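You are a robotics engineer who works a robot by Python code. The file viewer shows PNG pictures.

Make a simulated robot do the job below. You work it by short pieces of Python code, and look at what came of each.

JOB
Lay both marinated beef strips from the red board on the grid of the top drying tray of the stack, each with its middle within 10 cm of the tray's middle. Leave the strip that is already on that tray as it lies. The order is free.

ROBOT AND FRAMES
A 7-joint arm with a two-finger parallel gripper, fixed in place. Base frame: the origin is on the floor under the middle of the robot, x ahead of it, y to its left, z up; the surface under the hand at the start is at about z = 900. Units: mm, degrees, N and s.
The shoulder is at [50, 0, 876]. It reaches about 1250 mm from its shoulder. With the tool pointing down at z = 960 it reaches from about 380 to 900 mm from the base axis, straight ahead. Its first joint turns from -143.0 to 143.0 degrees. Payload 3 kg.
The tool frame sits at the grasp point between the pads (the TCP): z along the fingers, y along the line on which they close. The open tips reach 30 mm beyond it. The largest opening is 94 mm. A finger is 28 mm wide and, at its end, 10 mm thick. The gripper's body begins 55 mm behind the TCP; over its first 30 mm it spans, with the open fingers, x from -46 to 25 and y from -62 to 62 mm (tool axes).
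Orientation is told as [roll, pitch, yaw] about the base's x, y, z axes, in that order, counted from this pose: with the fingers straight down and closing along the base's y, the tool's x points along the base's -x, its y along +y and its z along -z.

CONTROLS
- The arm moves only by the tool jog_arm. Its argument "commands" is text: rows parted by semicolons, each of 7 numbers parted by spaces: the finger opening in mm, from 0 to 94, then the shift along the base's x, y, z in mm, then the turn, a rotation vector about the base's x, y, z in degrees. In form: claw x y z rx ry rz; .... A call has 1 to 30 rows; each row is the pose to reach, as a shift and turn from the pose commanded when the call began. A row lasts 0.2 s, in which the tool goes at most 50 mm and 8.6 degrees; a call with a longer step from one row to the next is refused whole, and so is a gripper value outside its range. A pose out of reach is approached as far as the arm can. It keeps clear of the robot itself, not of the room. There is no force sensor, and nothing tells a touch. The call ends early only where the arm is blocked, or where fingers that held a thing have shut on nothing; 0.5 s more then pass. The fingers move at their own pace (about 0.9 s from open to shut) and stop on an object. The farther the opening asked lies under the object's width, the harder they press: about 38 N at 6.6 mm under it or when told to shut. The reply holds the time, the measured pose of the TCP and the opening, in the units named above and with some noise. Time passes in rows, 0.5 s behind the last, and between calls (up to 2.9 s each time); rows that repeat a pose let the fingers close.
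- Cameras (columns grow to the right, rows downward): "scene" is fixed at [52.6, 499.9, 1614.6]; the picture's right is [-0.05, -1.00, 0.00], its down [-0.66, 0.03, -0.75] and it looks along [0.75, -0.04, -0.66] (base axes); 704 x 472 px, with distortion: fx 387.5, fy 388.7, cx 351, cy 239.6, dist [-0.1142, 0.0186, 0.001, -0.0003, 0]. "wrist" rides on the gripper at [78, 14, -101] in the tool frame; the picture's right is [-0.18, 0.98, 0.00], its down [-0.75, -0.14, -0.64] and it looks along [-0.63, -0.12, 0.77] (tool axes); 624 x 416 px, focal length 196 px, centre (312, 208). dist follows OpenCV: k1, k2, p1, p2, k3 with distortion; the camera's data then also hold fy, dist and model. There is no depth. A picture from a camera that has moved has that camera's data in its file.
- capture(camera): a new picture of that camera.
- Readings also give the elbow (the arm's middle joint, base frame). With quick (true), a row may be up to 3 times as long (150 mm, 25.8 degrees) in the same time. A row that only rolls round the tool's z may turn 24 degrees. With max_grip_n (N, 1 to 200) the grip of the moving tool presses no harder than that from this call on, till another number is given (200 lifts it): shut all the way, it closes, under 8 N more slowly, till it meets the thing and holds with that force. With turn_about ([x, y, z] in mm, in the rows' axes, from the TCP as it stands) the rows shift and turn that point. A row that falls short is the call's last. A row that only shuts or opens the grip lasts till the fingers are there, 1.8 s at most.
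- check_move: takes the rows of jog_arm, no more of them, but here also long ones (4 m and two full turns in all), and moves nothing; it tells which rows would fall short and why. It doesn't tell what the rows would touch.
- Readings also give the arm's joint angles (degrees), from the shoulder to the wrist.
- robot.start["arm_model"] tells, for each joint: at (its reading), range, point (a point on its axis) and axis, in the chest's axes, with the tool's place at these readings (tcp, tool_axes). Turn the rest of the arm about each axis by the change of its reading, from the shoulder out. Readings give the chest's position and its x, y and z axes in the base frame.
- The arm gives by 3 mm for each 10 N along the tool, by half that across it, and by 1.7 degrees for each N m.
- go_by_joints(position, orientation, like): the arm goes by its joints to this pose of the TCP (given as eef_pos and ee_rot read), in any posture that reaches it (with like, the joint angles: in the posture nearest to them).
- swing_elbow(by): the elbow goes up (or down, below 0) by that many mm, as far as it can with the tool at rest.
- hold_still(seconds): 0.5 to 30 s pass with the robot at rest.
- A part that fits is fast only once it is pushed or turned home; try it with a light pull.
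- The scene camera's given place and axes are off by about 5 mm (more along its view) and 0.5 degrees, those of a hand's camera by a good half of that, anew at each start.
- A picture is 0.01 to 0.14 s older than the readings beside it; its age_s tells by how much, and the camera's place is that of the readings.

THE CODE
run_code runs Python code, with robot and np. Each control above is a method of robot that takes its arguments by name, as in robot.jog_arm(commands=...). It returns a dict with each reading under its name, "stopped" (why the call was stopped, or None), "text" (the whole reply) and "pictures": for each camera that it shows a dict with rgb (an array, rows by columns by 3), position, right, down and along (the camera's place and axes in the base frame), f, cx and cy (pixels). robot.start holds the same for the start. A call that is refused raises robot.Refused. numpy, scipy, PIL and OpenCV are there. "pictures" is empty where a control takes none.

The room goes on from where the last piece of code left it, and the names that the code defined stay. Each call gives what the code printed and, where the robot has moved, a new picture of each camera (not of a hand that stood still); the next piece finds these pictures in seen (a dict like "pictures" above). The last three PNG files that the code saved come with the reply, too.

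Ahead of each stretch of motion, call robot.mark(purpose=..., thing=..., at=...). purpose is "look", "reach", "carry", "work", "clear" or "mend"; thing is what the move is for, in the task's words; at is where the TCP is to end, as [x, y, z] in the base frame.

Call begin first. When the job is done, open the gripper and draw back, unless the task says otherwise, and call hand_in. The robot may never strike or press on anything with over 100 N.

Request:
begin()

```text
The code runs in /workdir/runs/start0.
time_s: 0.0
eef_pos: [543.7, 82.9, 1206.9]
ee_rot: [0.0, 0.0, 0.1]
width: 93.9
joint angles: [-9.4, 3.3, -0.1, 20.2, 0.3, 29.8, 9.4]
elbow: [283.4, 39.7, 1514.3]
chest position: [-0.5, -0.1, 961.4]
chest axes: [[1.0, 0.0004, -0.0001], [-0.0004, 1.0, 0.0], [0.0001, 0.0, 1.0]]
at 0 s; pictures: scene, wrist
```

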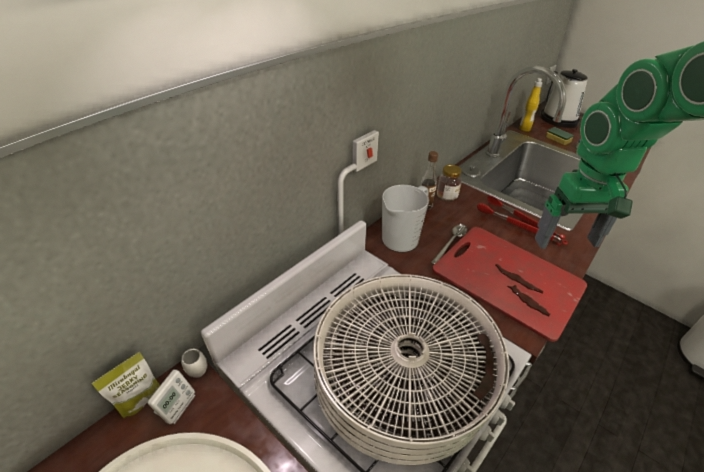

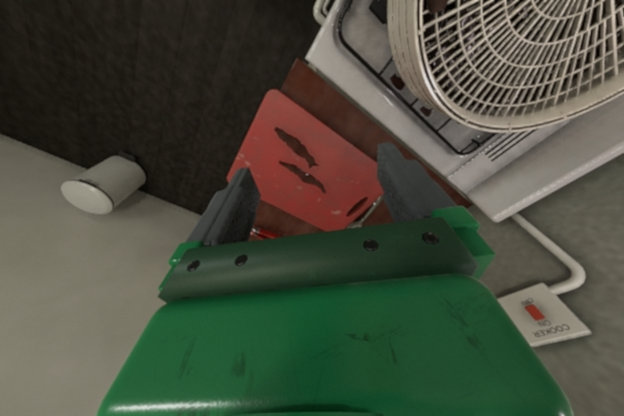

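```python
from PIL import Image
import cv2
print(robot.start.keys())
print(robot.start['text'])
print(robot.start['arm_model'])
P=robot.start['pictures']
for k,v in P.items():
    print(k,{a:b for a,b in v.items() if a!='rgb'})
def crop(p,box,s,name):
    im=Image.fromarray(np.asarray(p['rgb']).astype(np.uint8)).crop(box)
    im=im.resize((im.width*s,im.height*s),Image.BICUBIC); im.save(name)
crop(P['scene'],(300,260,530,472),5,'a.png')
crop(P['scene'],(420,200,610,350),6,'b.png')
crop(P['wrist'],(210,0,624,250),3,'c.png')
```

```text
dict_keys(['stopped', 'text', 'time_s', 'eef_pos', 'ee_rot', 'width', 'joint angles', 'elbow', 'chest position', 'chest axes', 'pictures', 'arm_model'])
time_s: 0.0
eef_pos: [543.7, 82.9, 1206.9]
ee_rot: [0.0, 0.0, 0.1]
width: 93.9
joint angles: [-9.4, 3.3, -0.1, 20.2, 0.3, 29.8, 9.4]
elbow: [283.4, 39.7, 1514.3]
chest position: [-0.5, -0.1, 961.4]
chest axes: [[1.0, 0.0004, -0.0001], [-0.0004, 1.0, 0.0], [0.0001, 0.0, 1.0]]
{'at': [-9.4, 3.33, -0.13, 20.18, 0.26, 29.76, 9.42], 'range': [[-141.0, 141.0], [-24.0, 37.0], [-36.0, 36.0], [-17.0, 37.0], [-164.0, 164.0], [-39.0, 39.0], [-172.0, 172.0]], 'point': [[49.9, 0.0, -84.8], [64.0, 2.3, 163.2], [92.0, 7.1, 324.3], [284.7, 40.2, 555.1], [365.4, 53.7, 554.1], [543.1, 83.2, 440.7], [543.1, 83.2, 380.7]], 'axis': [[0.0001, 0.0, -1.0], [-0.49, 2.9597, 0.0001], [1.9432, 0.3217, -0.3473], [-0.6565, 3.9457, -0.0181], [0.9864, 0.1641, -0.0126], [-0.4922, 2.9593, 0.0001], [-0.0001, 0.0, -1.0]], 'slides': [False, False, False, False, False, False, False], 'tcp': [543.1, 83.2, 245.7], 'tool_axes': [[-1.0, -0.0004, 0.0001], [-0.0004, 1.0, 0.0], [-0.0001, 0.0, -1.0]]}
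scene {'position': array([  52.6,  499.9, 1614.6]), 'right': array([-0.0475, -0.9989,  0.    ]), 'down': array([-0.6604,  0.0314, -0.7502]), 'along': array([ 0.7494, -0.0356, -0.6612]), 'f': 387.5, 'cx': 351.0, 'cy': 239.6, 'fy': 388.7, 'dist': array([-0.1142,  0.0186,  0.001 , -0.0003,  0.    ]), 'model': 'radial', 'age_s': 0.087}
wrist {'position': array([ 467.1,   97.7, 1308.9]), 'right': array([0.1826, 0.9831, 0.0011]), 'down': array([ 0.7543, -0.1408,  0.6413]), 'along': array([ 0.6307, -0.1163, -0.7672]), 'f': 196.2, 'cx': 312.0, 'cy': 208.0, 'age_s': 0.085}
at 0 s; pictures: a.png, b.png, c.png
```

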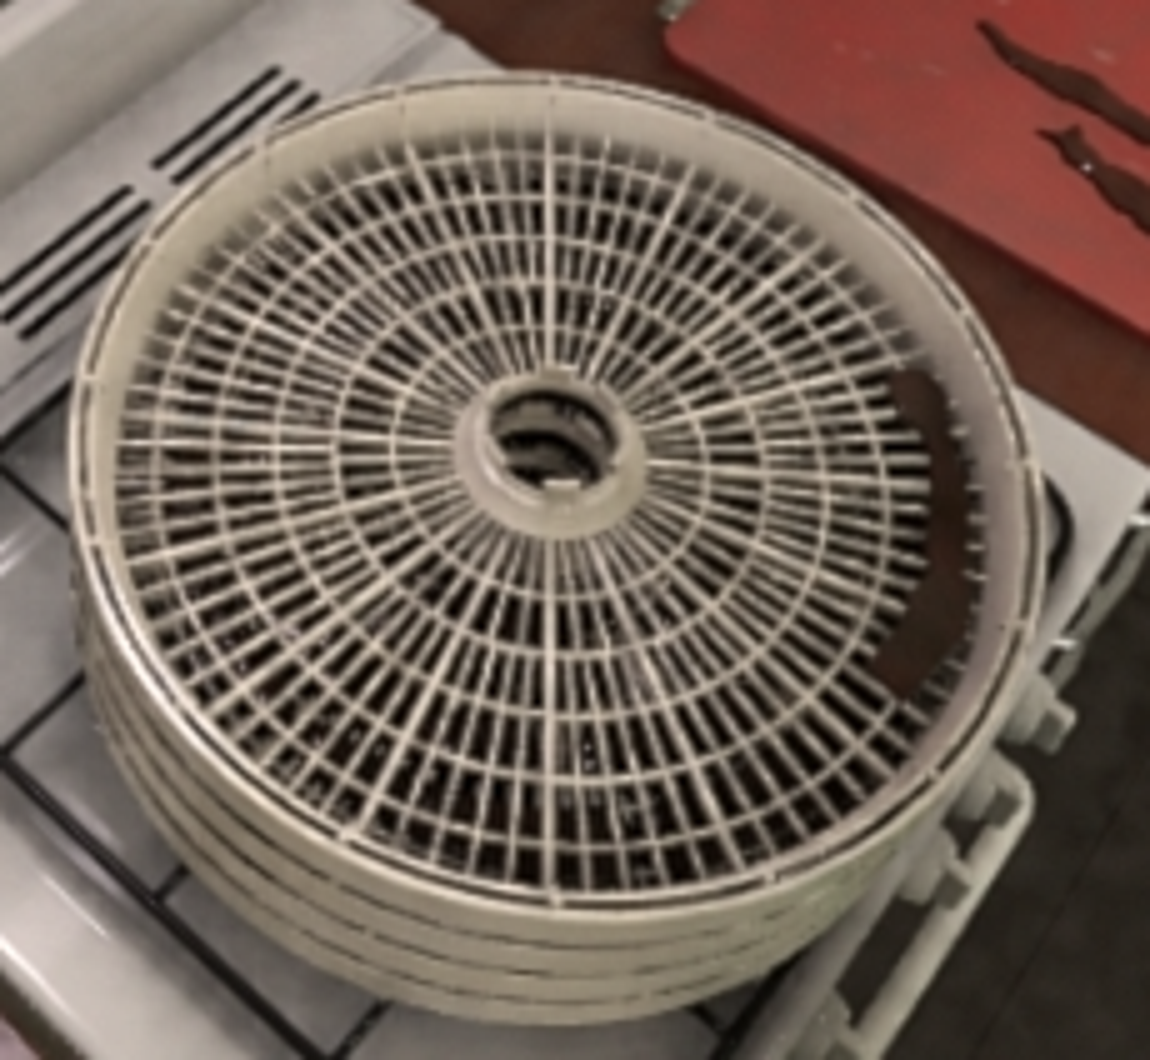

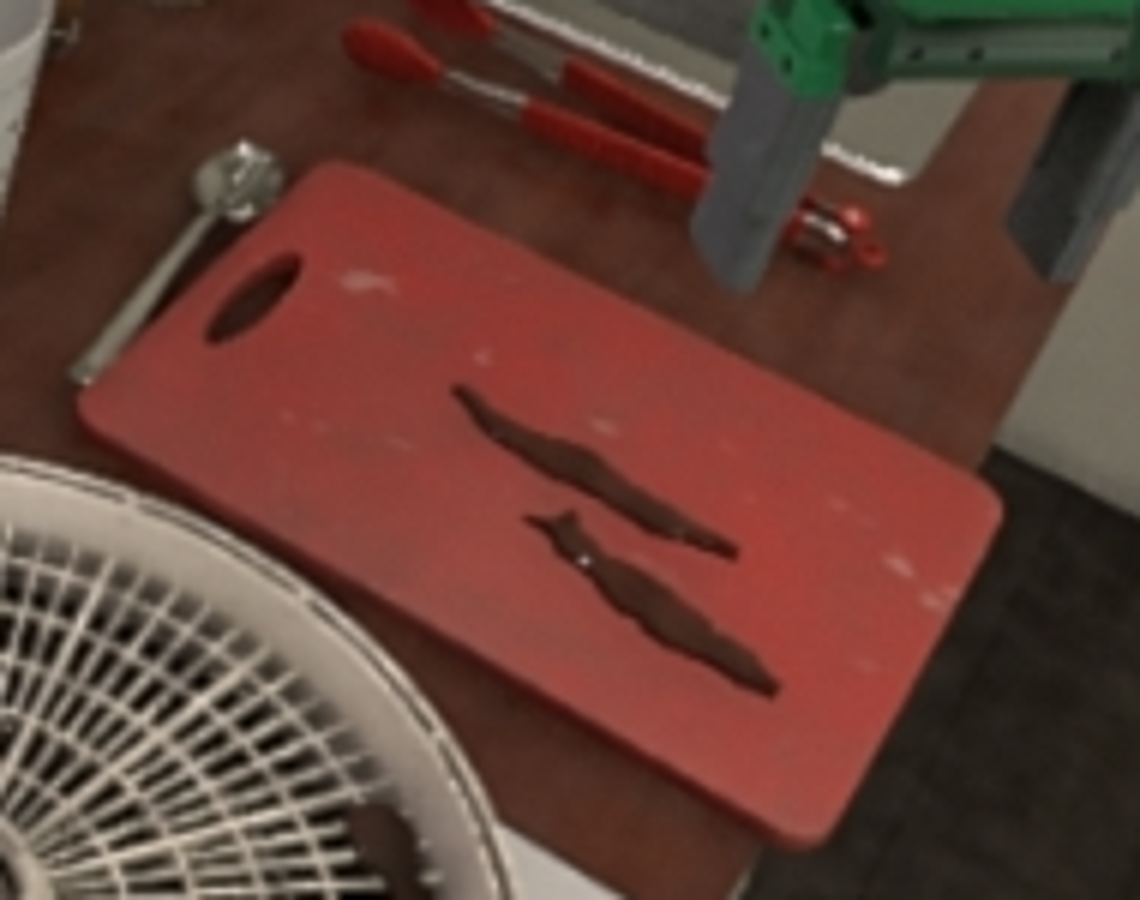

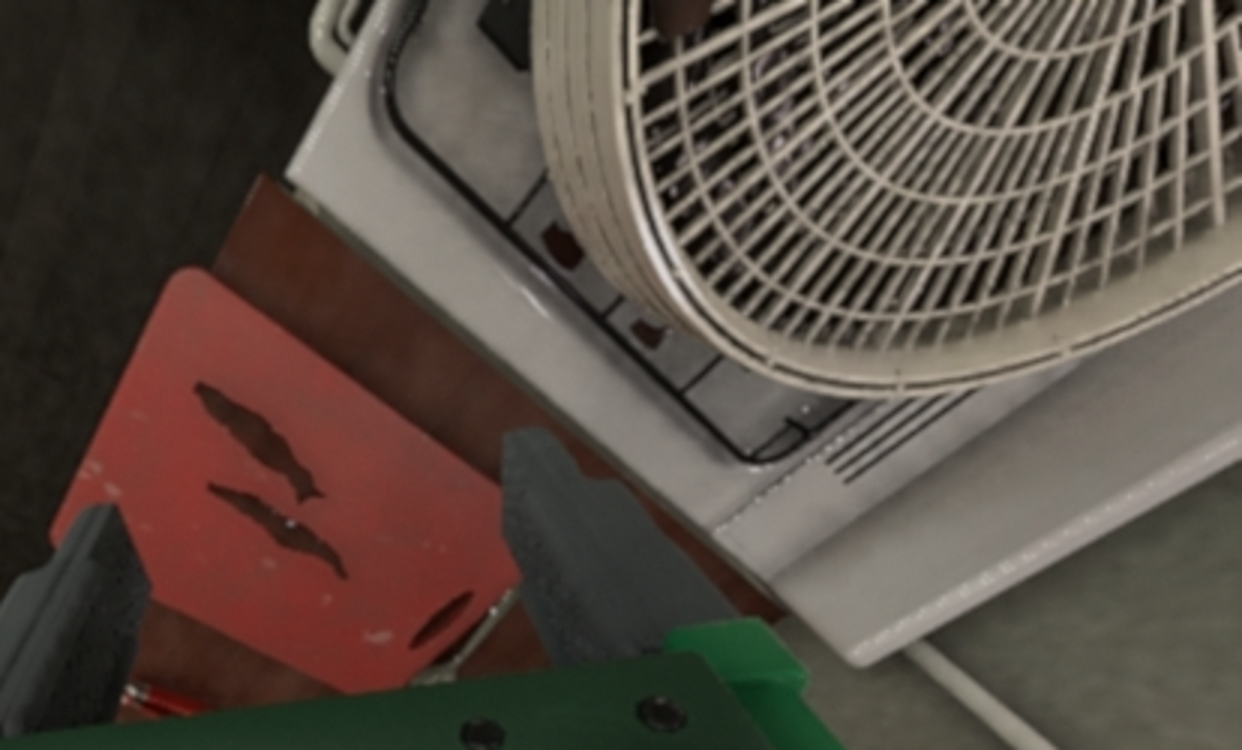

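```python
def ray(p,u,v):
    if 'dist' in p:
        K=np.array([[p['f'],0,p['cx']],[0,p['fy'],p['cy']],[0,0,1]])
        x,y=cv2.undistortPointsIter(np.array([[[u,v]]],float),K,np.array(p['dist']),None,None,(3,100,1e-9))[0,0]
    else:
        x,y=(u-p['cx'])/p['f'],(v-p['cy'])/p['f']
    d=x*p['right']+y*p['down']+p['along']
    return np.array(p['position']),d/np.linalg.norm(d)
def onz(p,u,v,z):
    o,d=ray(p,u,v); return o+d*(z-o[2])/d[2]
def proj(p,X):
    X=np.atleast_2d(np.array(X,float))-p['position']
    c=np.stack([X@p['right'],X@p['down'],X@p['along']],1)
    K=np.array([[p['f'],0,p['cx']],[0,p.get('fy',p['f']),p['cy']],[0,0,1]])
    return cv2.projectPoints(c,np.zeros(3),np.zeros(3),K,np.array(p.get('dist',np.zeros(5))))[0][:,0]
def tri(*rs):
    A=np.zeros((3,3));b=np.zeros(3)
    for o,d in rs:
        M=np.eye(3)-np.outer(d,d);A+=M;b+=M@o
    X=np.linalg.solve(A,b)
    return X,[np.linalg.norm(np.cross(X-o,d)) for o,d in rs]
np.set_printoptions(precision=1,suppress=True)
S0,W0=P['scene'],P['wrist']
sb=lambda x,y:(420+(x+.5)/6-.5,200+(y+.5)/6-.5)
sa=lambda x,y:(300+(x+.5)/5-.5,260+(y+.5)/5-.5)
wc=lambda x,y:(210+(x+.5)/3-.5,(y+.5)/3-.5)
for n,s,w in [('A end',(775,690),(197,386)),('A fork',(527,519),(325,495)),('A fork2',(572,512),(301,502)),('B e1',(737,553),(210,487)),('B e2',(456,388),(346,578)),('hole1',(210,341),(472,593)),('hole2',(299,257),(413,647)),('spot',(365,280),(378,637)),('spot2',(603,427),(268,564)),('spot3',(898,565),(112,490))]:
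    print(n,tri(ray(S0,*sb(*s)),ray(W0,*wc(*w))))
print('old strip end',tri(ray(S0,*sa(912,372)),ray(W0,*wc(680,35))))
```

```text
A end (array([587.3,  -3. , 883. ]), [np.float64(0.08273419288679389), np.float64(0.08273419288661849)])
A fork (array([683.8,  71. , 885.6]), [np.float64(2.108455613421112), np.float64(2.1084556134211327)])
A fork2 (array([684.9,  51.2, 887.9]), [np.float64(2.4452100125173004), np.float64(2.4452100125173293)])
B e1 (array([663.6, -18.2, 879.8]), [np.float64(2.006793950950861), np.float64(2.006793950950735)])
B e2 (array([765. ,  75.9, 885.2]), [np.float64(3.266738374908121), np.float64(3.26673837490792)])
hole1 (array([796.3, 183.2, 891. ]), [np.float64(3.969746765518977), np.float64(3.969746765518956)])
hole2 (array([847.3, 127.6, 894.4]), [np.float64(4.229444306820703), np.float64(4.229444306820902)])
spot (array([837. ,  96.6, 886.6]), [np.float64(3.329609418607033), np.float64(3.3296094186072165)])
spot2 (array([745.9,   9.8, 874.7]), [np.float64(2.5549406172900935), np.float64(2.554940617290193)])
spot3 (array([659.2, -99.1, 868. ]), [np.float64(0.9668484857236286), np.float64(0.966848485723683)])
old strip end (array([ 463.1,  234.3, 1007.8]), [np.float64(2.5550479856470223), np.float64(2.55504798564713)])
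at 0 s; pictures: none, as the robot has not moved
```

```python
from scipy.optimize import least_squares
rs=[(555,80),(403,94),(265,145),(150,243),(88,380),(100,545),(345,835),(555,903),(770,876),(935,780),(1027,628),(1025,465),(965,315),(853,198),(710,117)]
rw=[(630,97),(672,275),(773,362),(900,386),(1063,349)]
def circ(pts):
    pts=np.array(pts)[:,:2]
    A=np.c_[2*pts,np.ones(len(pts))];s=np.linalg.lstsq(A,(pts**2).sum(1),rcond=None)[0]
    r=np.sqrt(s[2]+s[0]**2+s[1]**2);return s[:2],r,np.std(np.linalg.norm(pts-s[:2],axis=1))
for z in (1000,1020,1040,1060,1080):
    c=circ([onz(S0,*sa(*q),z) for q in rs])
    pw=np.array([onz(W0,*wc(*q),z) for q in rw])
    print(z,c,np.linalg.norm(pw[:,:2]-c[0],axis=1)-c[1],circ(pw))
for s,w in zip([(965,315),(853,198),(710,117),(555,80),(403,94)],rw):
    print(tri(ray(S0,*sa(*s)),ray(W0,*wc(*w))))
T=np.array(robot.start['eef_pos'])
def over(p,box,s,pts,name):
    from PIL import ImageDraw
    im=Image.fromarray(np.asarray(p['rgb']).astype(np.uint8)).crop(box)
    im=im.resize((im.width*s,im.height*s),Image.BICUBIC);d=ImageDraw.Draw(im)
    for u,v in proj(p,pts):
        x=(u-box[0]+.5)*s-.5;y=(v-box[1]+.5)*s-.5
        d.ellipse((x-2,y-2,x+2,y+2),fill='cyan')
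    im.save(name)
pts=[T+[dx,sy*dy,-30] for dx in(-14,0,14) for sy in(-1,1) for dy in (47,57)]+[T+[0,47,0],T+[0,-47,0]]
over(S0,(520,160,650,270),8,pts,'a.png')
over(W0,(150,100,510,320),4,pts,'b.png')
```

```text
1000 (array([451.1, 370.1]), np.float64(174.60408064037713), np.float64(1.2321728561191772)) [-26.  -23.5 -18.2  -5.4   7.5] (array([438.9, 401.7]), np.float64(182.5144666715405), np.float64(0.7203656818745475))
1020 (array([438.1, 374.3]), np.float64(168.92220362637326), np.float64(1.1920761149503198)) [-5.5 -1.8 -0.7  3.7  6.5] (array([440.7, 382. ]), np.float64(170.69740829202553), np.float64(0.6737249773180839))
1040 (array([425.2, 378.5]), np.float64(163.24032661236808), np.float64(1.1519793737814645)) [15.4 20.  17.9 15.7  9.5] (array([442.5, 362.3]), np.float64(158.88034991251558), np.float64(0.6270842727616409))
1060 (array([412.2, 382.7]), np.float64(157.5584495983641), np.float64(1.111882632612606)) [36.7 41.8 37.5 30.2 16.7] (array([444.3, 342.6]), np.float64(147.06329153300126), np.float64(0.5804435682051978))
1080 (array([399.2, 387. ]), np.float64(151.87657258435956), np.float64(1.0717858914437355)) [58.3 63.6 57.8 46.9 28.2] (array([446.2, 323. ]), np.float64(135.24623315349194), np.float64(0.5338028636487232))
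(array([ 476.7,  213. , 1023.1]), [np.float64(2.5017108702666175), np.float64(2.501710870266682)])
(array([ 538.1,  239.9, 1021.7]), [np.float64(3.2635933184557766), np.float64(3.2635933184555537)])
(array([ 581. ,  289.5, 1026.5]), [np.float64(3.7031603389027694), np.float64(3.7031603389027055)])
(array([ 603.1,  350.2, 1027.8]), [np.float64(3.061068254824836), np.float64(3.0610682548248818)])
(array([ 598.8,  414.4, 1027.6]), [np.float64(3.147267629070236), np.float64(3.147267629070308)])
at 0 s; pictures: a.png, b.png
```

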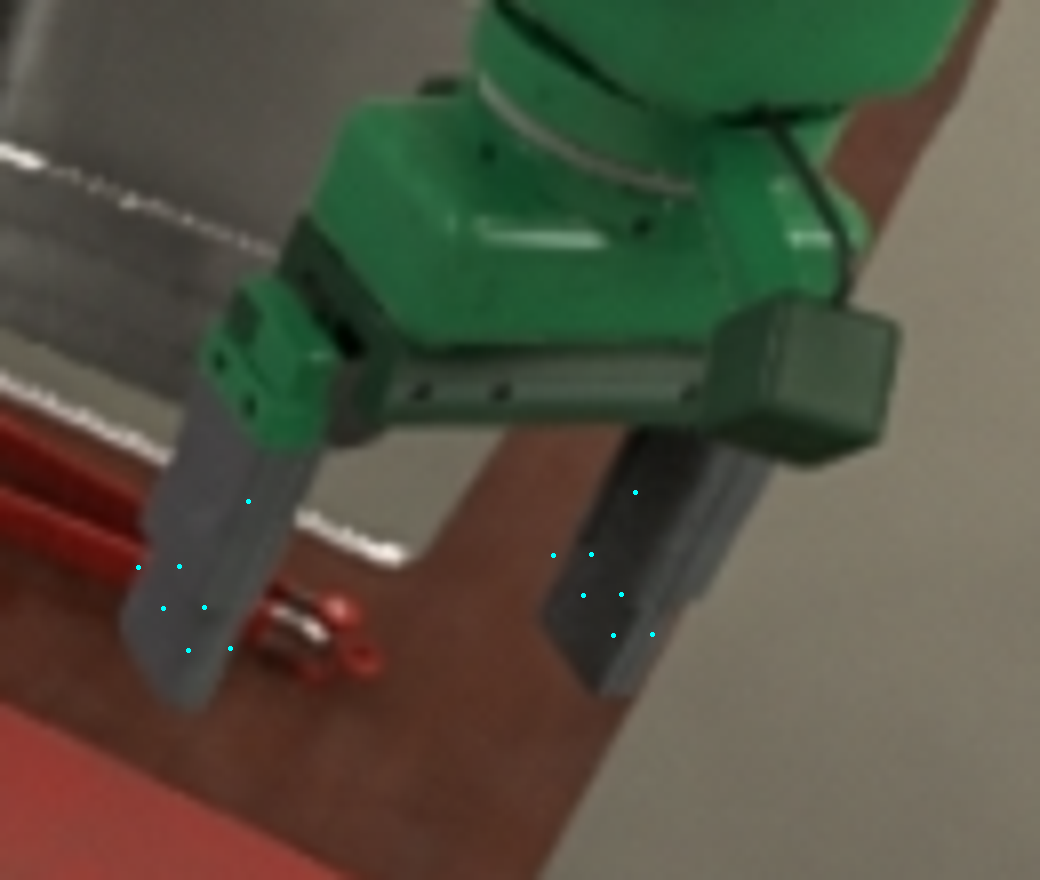

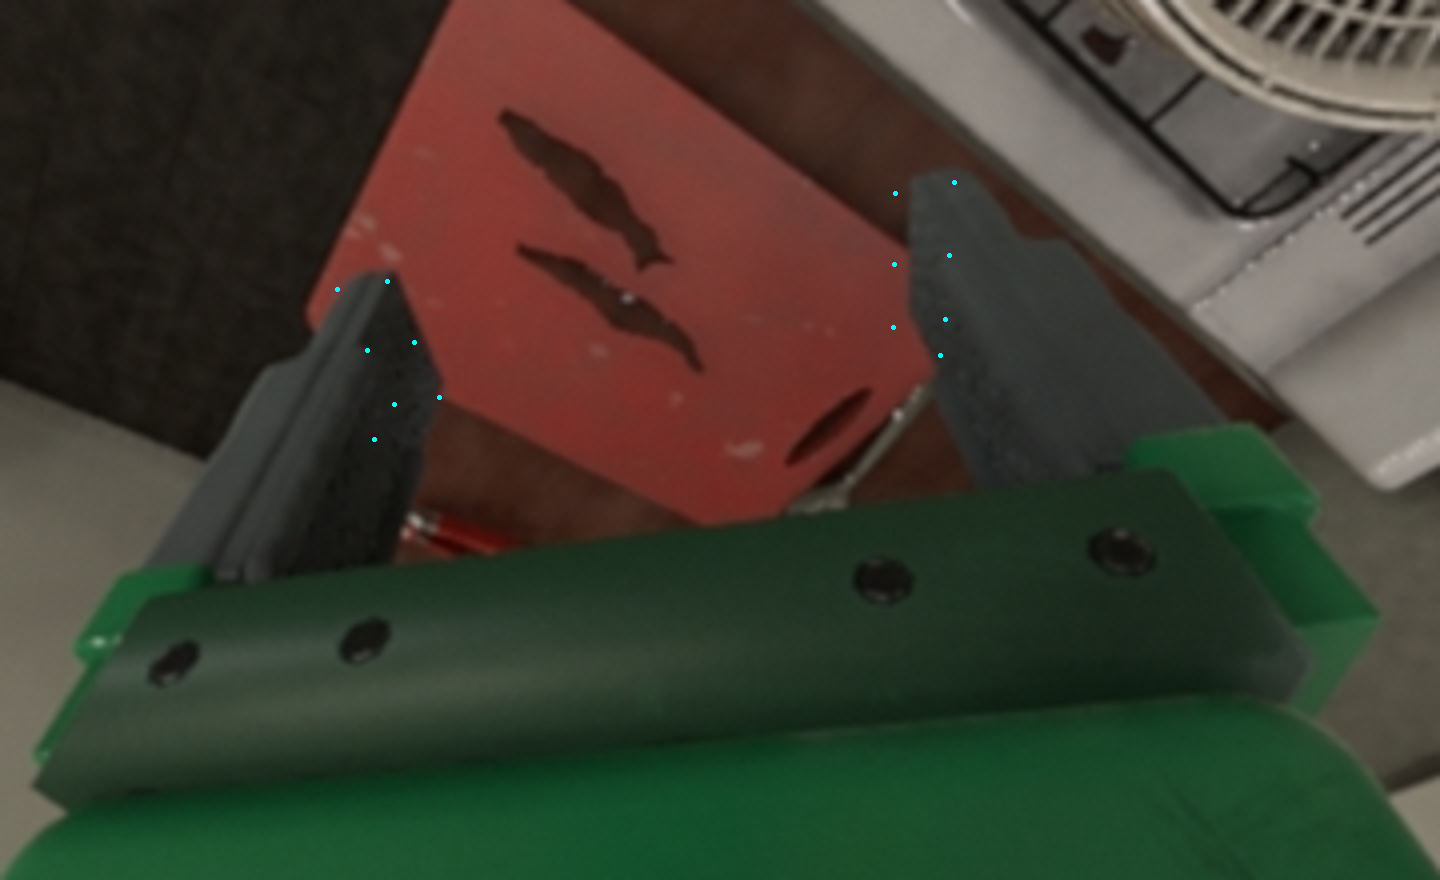

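```python
from scipy.spatial.transform import Rotation as R
def adj(p,e):
    q=dict(p);M=np.stack([p['right'],p['down'],p['along']],1)
    q['position']=p['position']+M@e[:3]
    M2=M@R.from_rotvec(np.radians(e[3:6])).as_matrix()
    q['right'],q['down'],q['along']=M2.T
    return q
def cv(box,s): return lambda x,y:(box[0]+(x+.5)/s-.5,box[1]+(y+.5)/s-.5)
sg=cv((520,160),8);wg=cv((150,100),4)
views={'S0':('s',S0),'W0':('w',W0)}
known=[('S0',T+[-14,47,-30],sg(206,711)),('S0',T+[-14,57,-30],sg(168,712)),('S0',T+[14,57,-30],sg(117,630)),
       ('S0',T+[-14,-47,-30],sg(597,697)),('S0',T+[-14,-57,-30],sg(632,696)),('S0',T+[14,-47,-30],sg(537,617)),
       ('W0',T+[-14,47,-30],wg(911,177)),('W0',T+[14,47,-30],wg(909,312)),('W0',T+[-14,-47,-30],wg(394,268)),('W0',T+[14,-47,-30],wg(445,385))]
feat={}
for n,s,w in [('Aend',(775,690),(197,386)),('Afork',(527,519),(325,495)),('Afork2',(572,512),(301,502)),('Be1',(737,553),(210,487)),('Be2',(456,388),(346,578)),('hole1',(210,341),(472,593)),('hole2',(299,257),(413,647)),('spot',(365,280),(378,637)),('spot2',(603,427),(268,564)),('spot3',(898,565),(112,490)),('spot4',(483,356),(327,598))]:
    feat[n]=[('S0',sb(*s)),('W0',wc(*w))]
for i,(s,w) in enumerate(zip([(965,315),(853,198),(710,117),(555,80),(403,94)],rw)):
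    feat['rim%d'%i]=[('S0',sa(*s)),('W0',wc(*w))]
def BA():
    names=list(feat)
    X0=[tri(*[ray(views[v][1],*uv) for v,uv in feat[n]])[0] for n in names]
    def res(x):
        E={'s':x[:6],'w':x[6:12]};C={k:adj(p,E[t]) for k,(t,p) in views.items()}
        r=list(x[:6]/[4,4,7,.5,.5,.5])+list(x[6:12]/[2.2,2.2,4,.3,.3,.3])
        for v,X,uv in known: r+=list((proj(C[v],X)[0]-uv)/0.8)
        for i,n in enumerate(names):
            X=x[14+3*i:17+3*i]
            for v,uv in feat[n]: r+=list((proj(C[v],X)[0]-uv)/(0.4 if n[:4] in('spot',) or n[:3]=='rim' else 0.8))
            if n[:4] in('spot','hole'): r.append((X[2]-x[12])/0.3)
            if n[:3]=='rim': r.append((X[2]-x[13])/0.5)
        return np.array(r)
    s=least_squares(res,np.r_[np.zeros(12),895,1030,np.ravel(X0)])
    sd=np.sqrt(np.diag(np.linalg.inv(s.jac.T@s.jac)))
    print('cost',s.cost*2,len(s.fun)-len(s.x),'es',s.x[:6].round(2).tolist(),'ew',s.x[6:12].round(2).tolist(),'z',s.x[12:14],sd[12:14])
    out={n:s.x[14+3*i:17+3*i] for i,n in enumerate(names)}
    for n in out: print(n,out[n])
    return s.x[:6],s.x[6:12],s.x[12],s.x[13],out
es,ew,zb,zr,F=BA()
Sc=adj(S0,es);Wc=adj(W0,ew)
print(circ([onz(Sc,*sa(*q),zr) for q in rs]))
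```

```text
cost 25.608556347615856 45 es [0.37, -7.85, 5.09, 0.15, 0.47, -0.6] ew [-2.14, 1.3, 1.97, -0.38, 0.04, -0.01] z [ 910.4 1035.6] [4.4 1.9]
Aend [583.1   1.5 913.8]
Afork [676.8  71.  912.7]
Afork2 [676.8  52.7 916.6]
Be1 [653.  -10.9 915.1]
Be2 [755.4  75.6 911.3]
hole1 [790.6 178.3 910.4]
hole2 [843.8 123.7 910.4]
spot [826.8  95.1 910.4]
spot2 [730.4  15.6 910.4]
spot3 [645.2 -83.6 910.4]
spot4 [774.6  56.5 910.4]
rim0 [ 481.5  206.5 1035.6]
rim1 [ 540.9  232.6 1035.2]
rim2 [ 584.   282.6 1035.9]
rim3 [ 606.   342.8 1035.8]
rim4 [ 601.8  406.  1035.5]
(array([441.7, 367.6]), np.float64(166.19955582426724), np.float64(0.9253086238749343))
at 0 s; pictures: none, as the robot has not moved
```

```python
def ortho(p,x0,x1,y0,y1,z,s,name=None,pts=(),g=20):
    # picture: right = +x, up = +y
    xs=np.arange(x0,x1,1/s);ys=np.arange(y1,y0,-1/s)
    X,Y=np.meshgrid(xs,ys)
    D=np.stack([X,Y,np.full_like(X,z)],-1)-p['position']
    a=(D@p['right'])/(D@p['along']);b=(D@p['down'])/(D@p['along'])
    k1,k2,p1,p2,k3=p.get('dist',np.zeros(5));r2=a*a+b*b;k=1+k1*r2+k2*r2**2+k3*r2**3
    u=p['cx']+p['f']*(a*k+2*p1*a*b+p2*(r2+2*a*a));v=p['cy']+p.get('fy',p['f'])*(b*k+p1*(r2+2*b*b)+2*p2*a*b)
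    im=cv2.remap(np.asarray(p['rgb']).astype(np.uint8),u.astype(np.float32),v.astype(np.float32),cv2.INTER_CUBIC)
    raw=im.copy()
    for x in range(int(np.ceil(x0/g)*g),int(x1),g):
        cv2.putText(im,str(x),(int((x-x0)*s)-10,12),0,.4,(255,255,0))
        for y in range(int(np.ceil(y0/g)*g),int(y1),g):
            cv2.circle(im,(int((x-x0)*s),int((y1-y)*s)),1,(255,255,0),-1)
    for y in range(int(np.ceil(y0/g)*g),int(y1),g): cv2.putText(im,str(y),(0,int((y1-y)*s)),0,.4,(255,255,0))
    for q in pts: cv2.circle(im,(int((q[0]-x0)*s),int((y1-q[1])*s)),3,(0,255,255),-1)
    if name: Image.fromarray(im).save(name)
    return raw,X,Y,im
ortho(Sc,560,780,-50,110,913,4,'a.png');ortho(Wc,560,780,-50,110,913,4,'b.png');ortho(Sc,250,630,180,560,1012,2.5,'c.png');
```

```text
at 0 s; pictures: a.png, b.png, c.png
```

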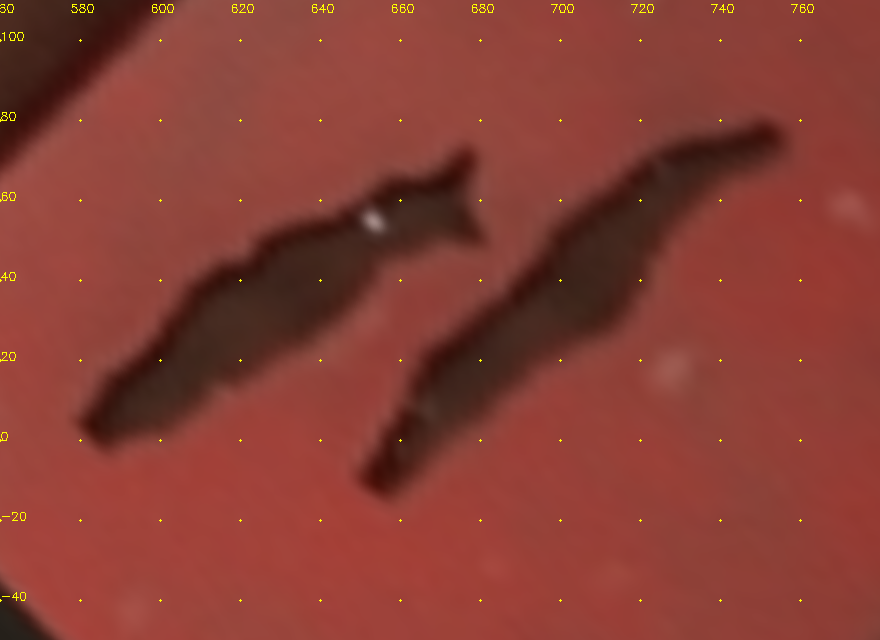

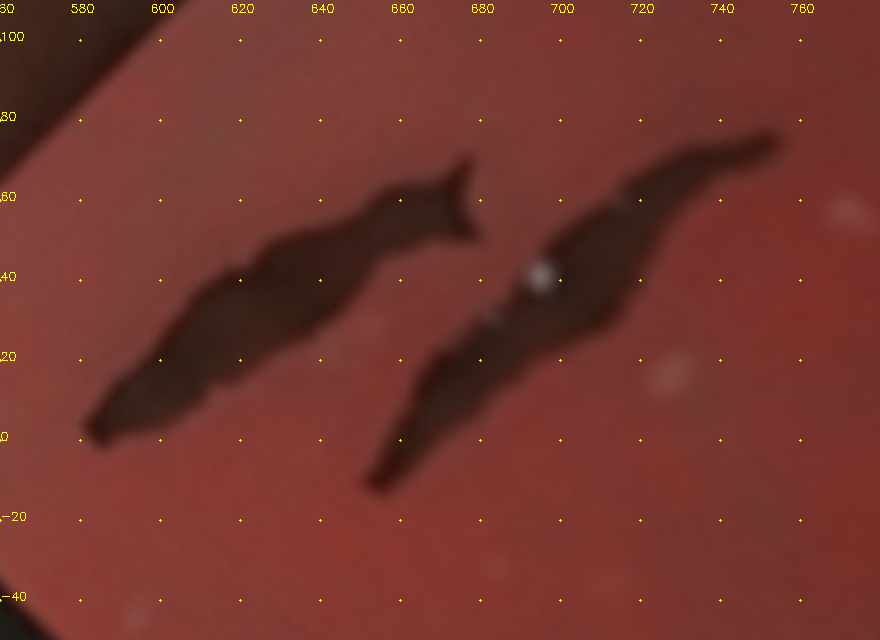

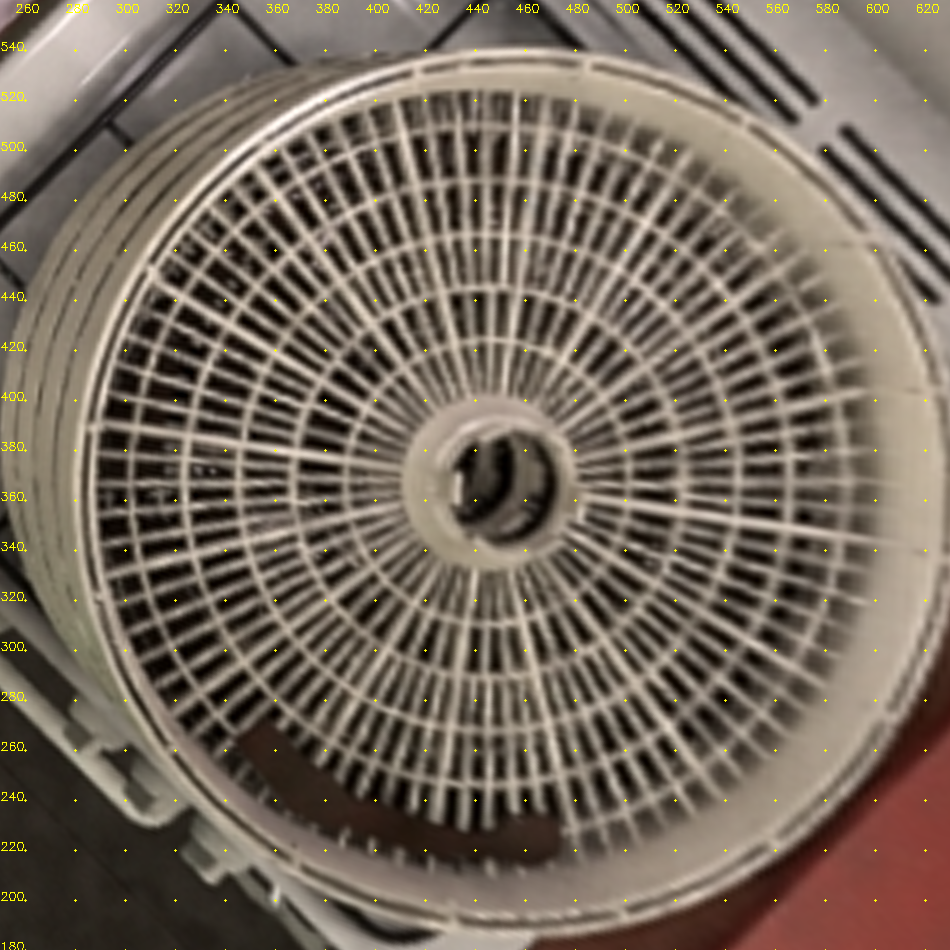

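```python
cur={'p':np.array([543.3,83.0,1207.0]),'yaw':0.0,'w':94.0}
def plan(way,yaw=None,w=None,step=38,astep=7.0,nmin=1,ease=True):
    # smooth path through way points (quadratic/cubic Bezier control polygon if bez)
    pts=np.array([cur['p']]+[np.array(q,float) for q in way])
    yaw=cur['yaw'] if yaw is None else yaw; w=cur['w'] if w is None else w
    L=np.r_[0,np.cumsum(np.linalg.norm(np.diff(pts,axis=0),axis=1))]
    k=1.3 if ease else 1
    n=max(nmin,int(np.ceil(k*L[-1]/step)),int(np.ceil(k*abs(yaw-cur['yaw'])/astep)))
    rows=[]
    for i in range(1,n+1):
        t=i/n
        s=t-0.3*np.sin(2*np.pi*t)/(2*np.pi) if ease else t
        q=np.array([np.interp(s*L[-1],L,pts[:,j]) for j in range(3)])-cur['p']
        rows.append('%.1f %.2f %.2f %.2f 0 0 %.2f'%(cur['w']+(w-cur['w'])*min(1,t*1.3),*q,(yaw-cur['yaw'])*s))
    return '; '.join(rows),{'p':pts[-1],'yaw':yaw,'w':w}
def go(*a,**k):
    c,new=plan(*a,**k)
    r=robot.jog_arm(commands=c);cur.update(new);print(r['text'],r['stopped']);return r
c,_=plan([[628,34,995]],33,52);print(robot.check_move(commands=c)['text'])
robot.mark(purpose='reach',thing='near marinated beef strip on the red board',at=[628,34,942])
r=go([[628,34,995]],33,52)
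```

```text
every row is in reach
time_s: 2.2
eef_pos: [627.0, 33.0, 994.5]
ee_rot: [0.2, 0.1, 32.9]
width: 53.3
joint angles: [-9.2, 8.7, 6.5, 23.4, -13.2, 20.2, -22.9]
elbow: [420.5, -4.1, 1401.3]
joints allow a turn about the tool's z of: [220.0, -160.0]
chest position: [-0.5, -0.1, 961.4]
chest axes: [[1.0, 0.0004, -0.0001], [-0.0004, 1.0, 0.0], [0.0001, 0.0, 1.0]] None
at 2 s; pictures: scene, wrist
```

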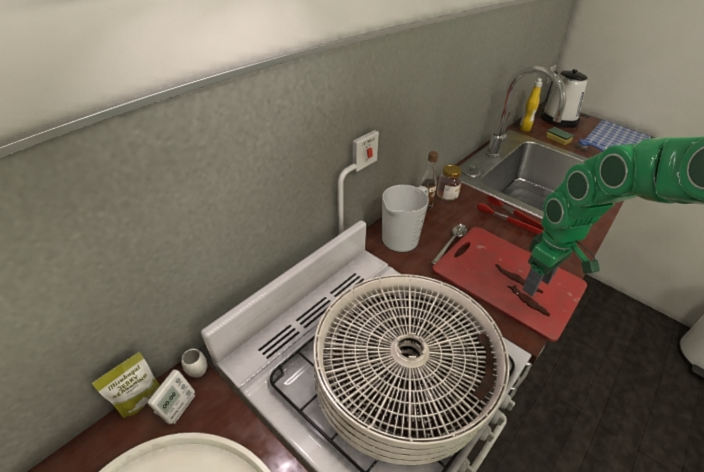

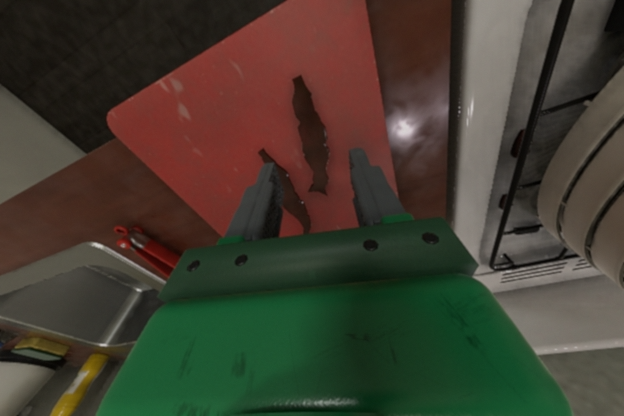

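```python
S1,W1=seen['scene'],seen['wrist'];T1=np.array(r['eef_pos'])
print({a:b for a,b in W1.items() if a!='rgb'})
crop(W1,(90,0,420,250),4,'a.png')
crop(S1,(490,230,610,345),8,'b.png')
a=ortho(adj(W1,ew),520,800,-140,120,910,2.5)[3];b=ortho(Wc,520,800,-140,120,910,2.5)[3];c=ortho(Sc,520,800,-140,120,910,2.5)[3]
Image.fromarray(np.hstack([a,b,c])).save('c.png')
```

```text
{'position': array([ 554.6,    3.5, 1096.1]), 'right': array([-0.4,  0.9,  0. ]), 'down': array([0.7, 0.3, 0.6]), 'along': array([ 0.6,  0.2, -0.8]), 'f': 196.2, 'cx': 312.0, 'cy': 208.0, 'age_s': 0.076}
at 2 s; pictures: a.png, b.png
```

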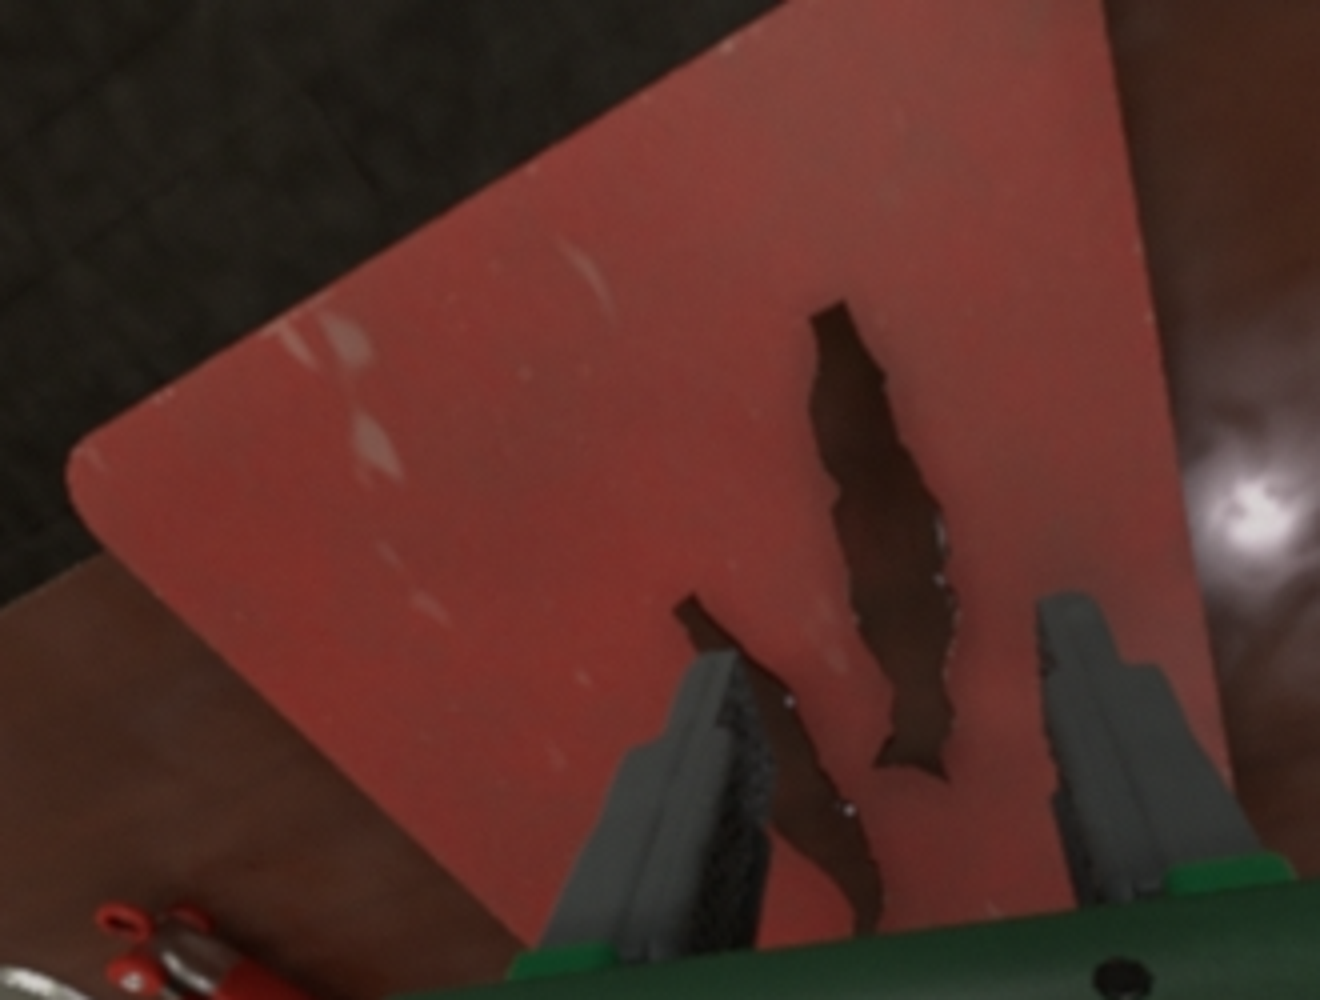

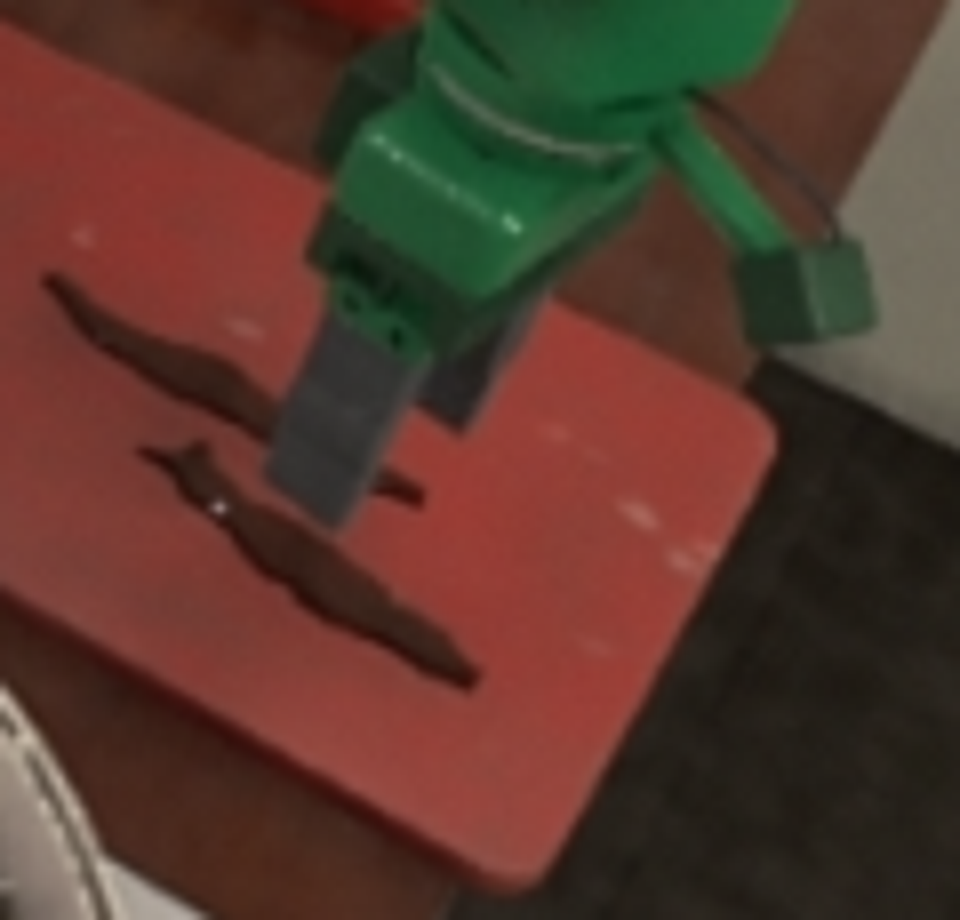

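```python
views['W1']=('w',W1);views['S1']=('s',S1)
w1=cv((90,0),4);s1=cv((490,230),8)
feat['Aend'].append(('W1',w1(827,311)));feat['Afork'].append(('W1',w1(947,780)));feat['Afork2'].append(('W1',w1(875,767)))
feat['Be1'].append(('W1',w1(683,602)));feat['spot3'].append(('W1',w1(376,445)))
feat['spot5']=[('S1',s1(683,560)),('W0',wg(366,223)),('W1',w1(348,340))]
feat['spot6']=[('S1',s1(554,431)),('W0',wg(433,303)),('W1',w1(428,606))]
Rt=R.from_euler('xyz',r['ee_rot'],degrees=True)
known+=[('S1',T1+Rt.apply([-14,36.6,-30]),s1(337,535)),('S1',T1+Rt.apply([14,36.6,-30]),s1(260,480)),('S1',T1+Rt.apply([-14,-26.6,-30]),s1(462,438)),
        ('W1',T1+Rt.apply([-14,26.6,-30]),w1(1036,597)),('W1',T1+Rt.apply([-14,-26.6,-30]),w1(740,647))]
es,ew,zb,zr,F=BA()
Sc=adj(S0,es);Wc=adj(W0,ew)
ortho(adj(W1,ew),490,800,-160,130,zb,3,'a.png');ortho(Wc,490,800,-160,130,zb,3,'b.png');ortho(Sc,490,800,-160,130,zb,3,'c.png');
```

```text
cost 43.638221918333485 73 es [-1.07, -11.74, 5.01, -0.2, 0.56, -0.55] ew [-2.11, 2.75, 2.17, 0.08, -0.02, -0.12] z [ 909.3 1035. ] [2.4 1.3]
Aend [581.6  -0.3 911. ]
Afork [676.3  70.1 910.1]
Afork2 [680.2  49.5 909.2]
Be1 [652.2 -13.2 910.5]
Be2 [753.2  75.4 909.9]
hole1 [787.9 178.2 909.3]
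hole2 [840.6 123.7 909.3]
spot [823.8  95.1 909.3]
spot2 [728.1  15.4 909.3]
spot3 [642.5 -83.7 909.3]
spot4 [772.   56.4 909.3]
rim0 [ 480.5  206.6 1035. ]
rim1 [ 539.9  232.7 1034.6]
rim2 [ 583.   282.7 1035.2]
rim3 [ 604.9  342.9 1035.1]
rim4 [ 600.7  406.1 1034.8]
spot5 [623.3 -88.9 909.3]
spot6 [677.6 -71.9 909.3]
at 2 s; pictures: a.png, b.png, c.png
```

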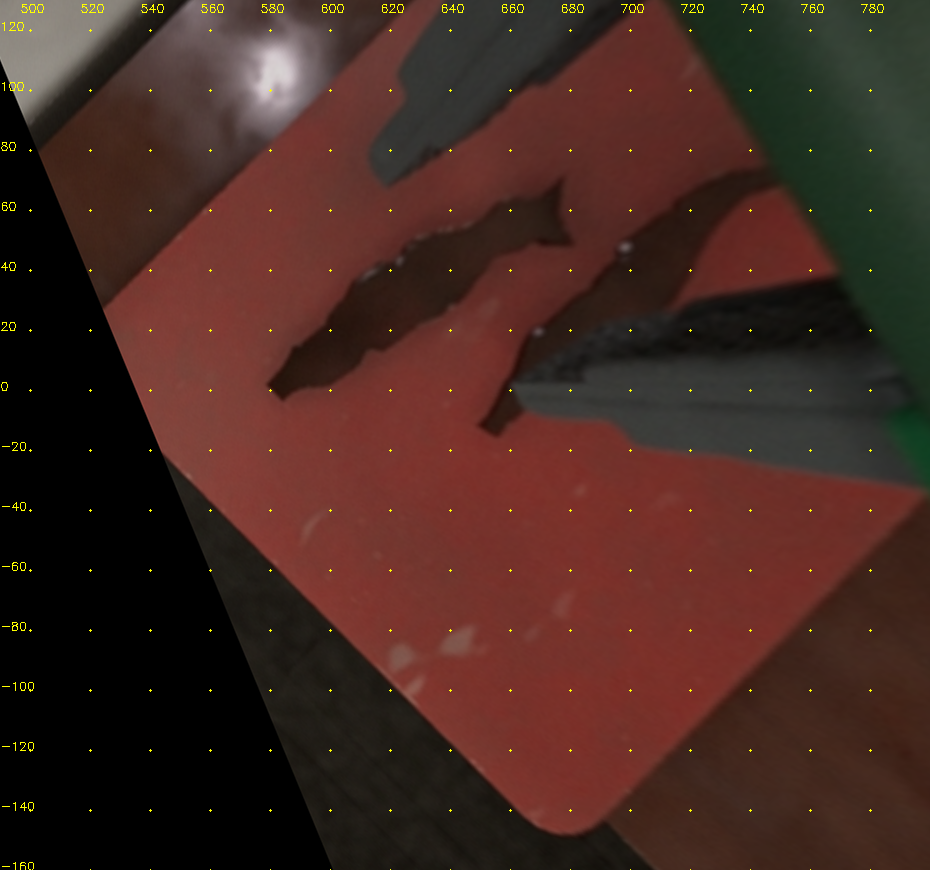

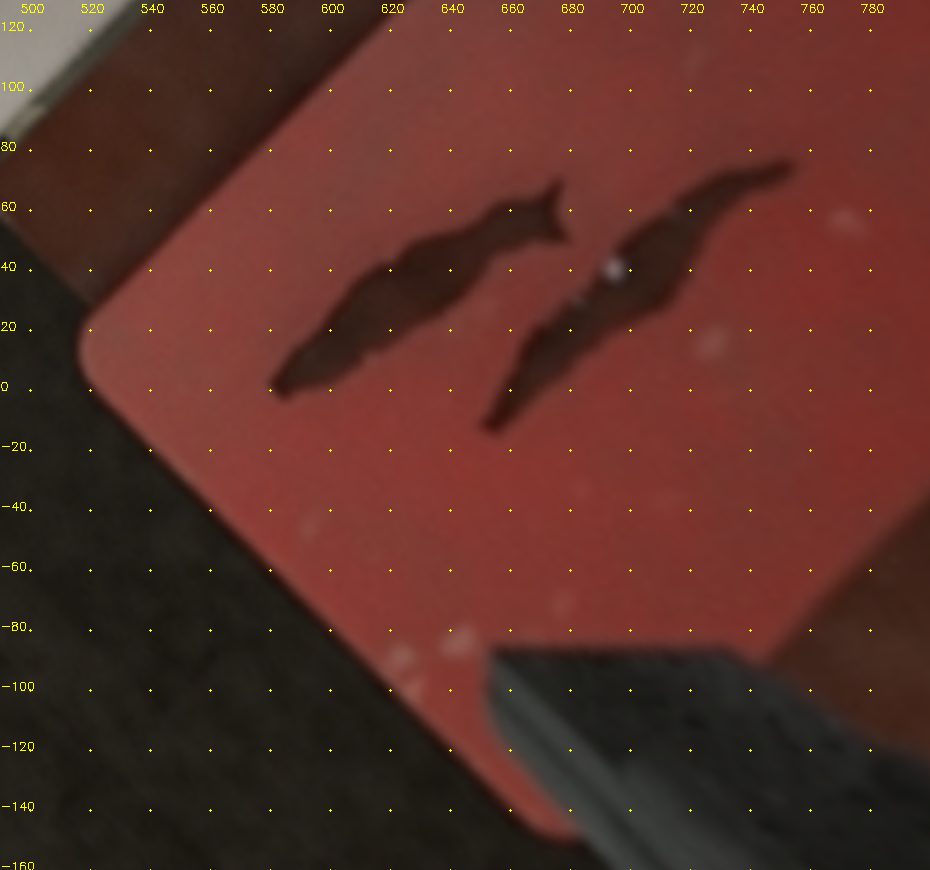

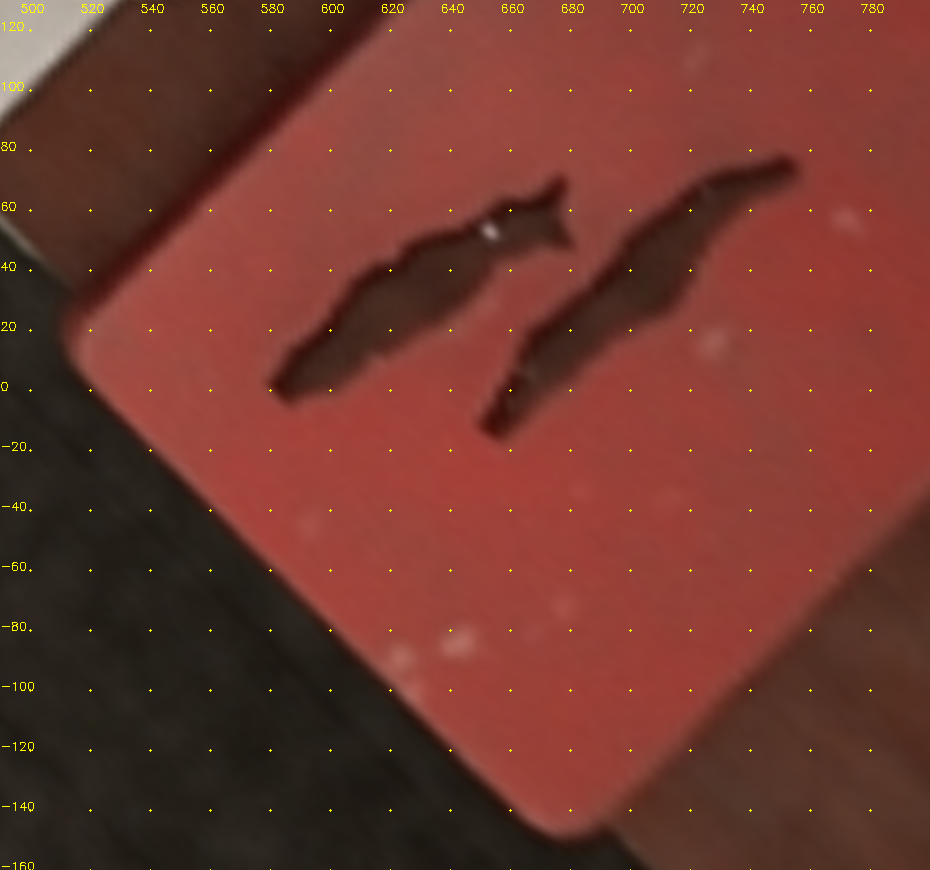

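```python
robot.mark(purpose='reach',thing='near marinated beef strip on the red board',at=[627.5,34.5,939.3])
r=go([[627.5,34.5,939.3]],33,44,nmin=5)
```

```text
time_s: 3.7
eef_pos: [627.3, 34.5, 941.0]
ee_rot: [0.1, 0.1, 32.9]
width: 44.0
joint angles: [-8.4, 9.8, 6.1, 24.6, -13.4, 17.5, -22.3]
elbow: [438.4, -2.0, 1373.9]
joints allow a turn about the tool's z of: [230.0, -170.0]
chest position: [-0.6, -0.1, 961.4]
chest axes: [[1.0, 0.0004, 0.0], [-0.0004, 1.0, 0.0], [0.0, 0.0, 1.0]] None
at 4 s; pictures: scene, wrist
```

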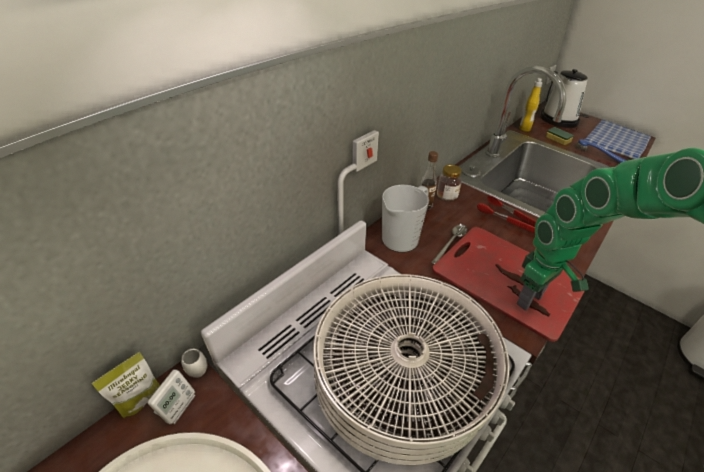

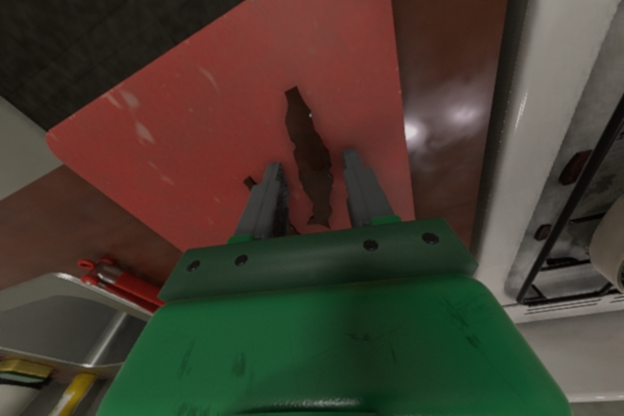

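```python
q=robot.capture(camera='wrist');print(q['text'])
W2=q['pictures']['wrist'];print(W2['position'],seen['wrist']['position'])
crop(W2,(90,0,420,250),4,'a.png')
ortho(adj(W2,ew),490,800,-160,130,911,3,'b.png');ortho(adj(W1,ew),490,800,-160,130,911,3,'c.png');
```

```text
taken
[ 554.5    5.2 1042.4] [ 554.5    5.2 1042.4]
at 4 s; pictures: a.png, b.png, c.png
```

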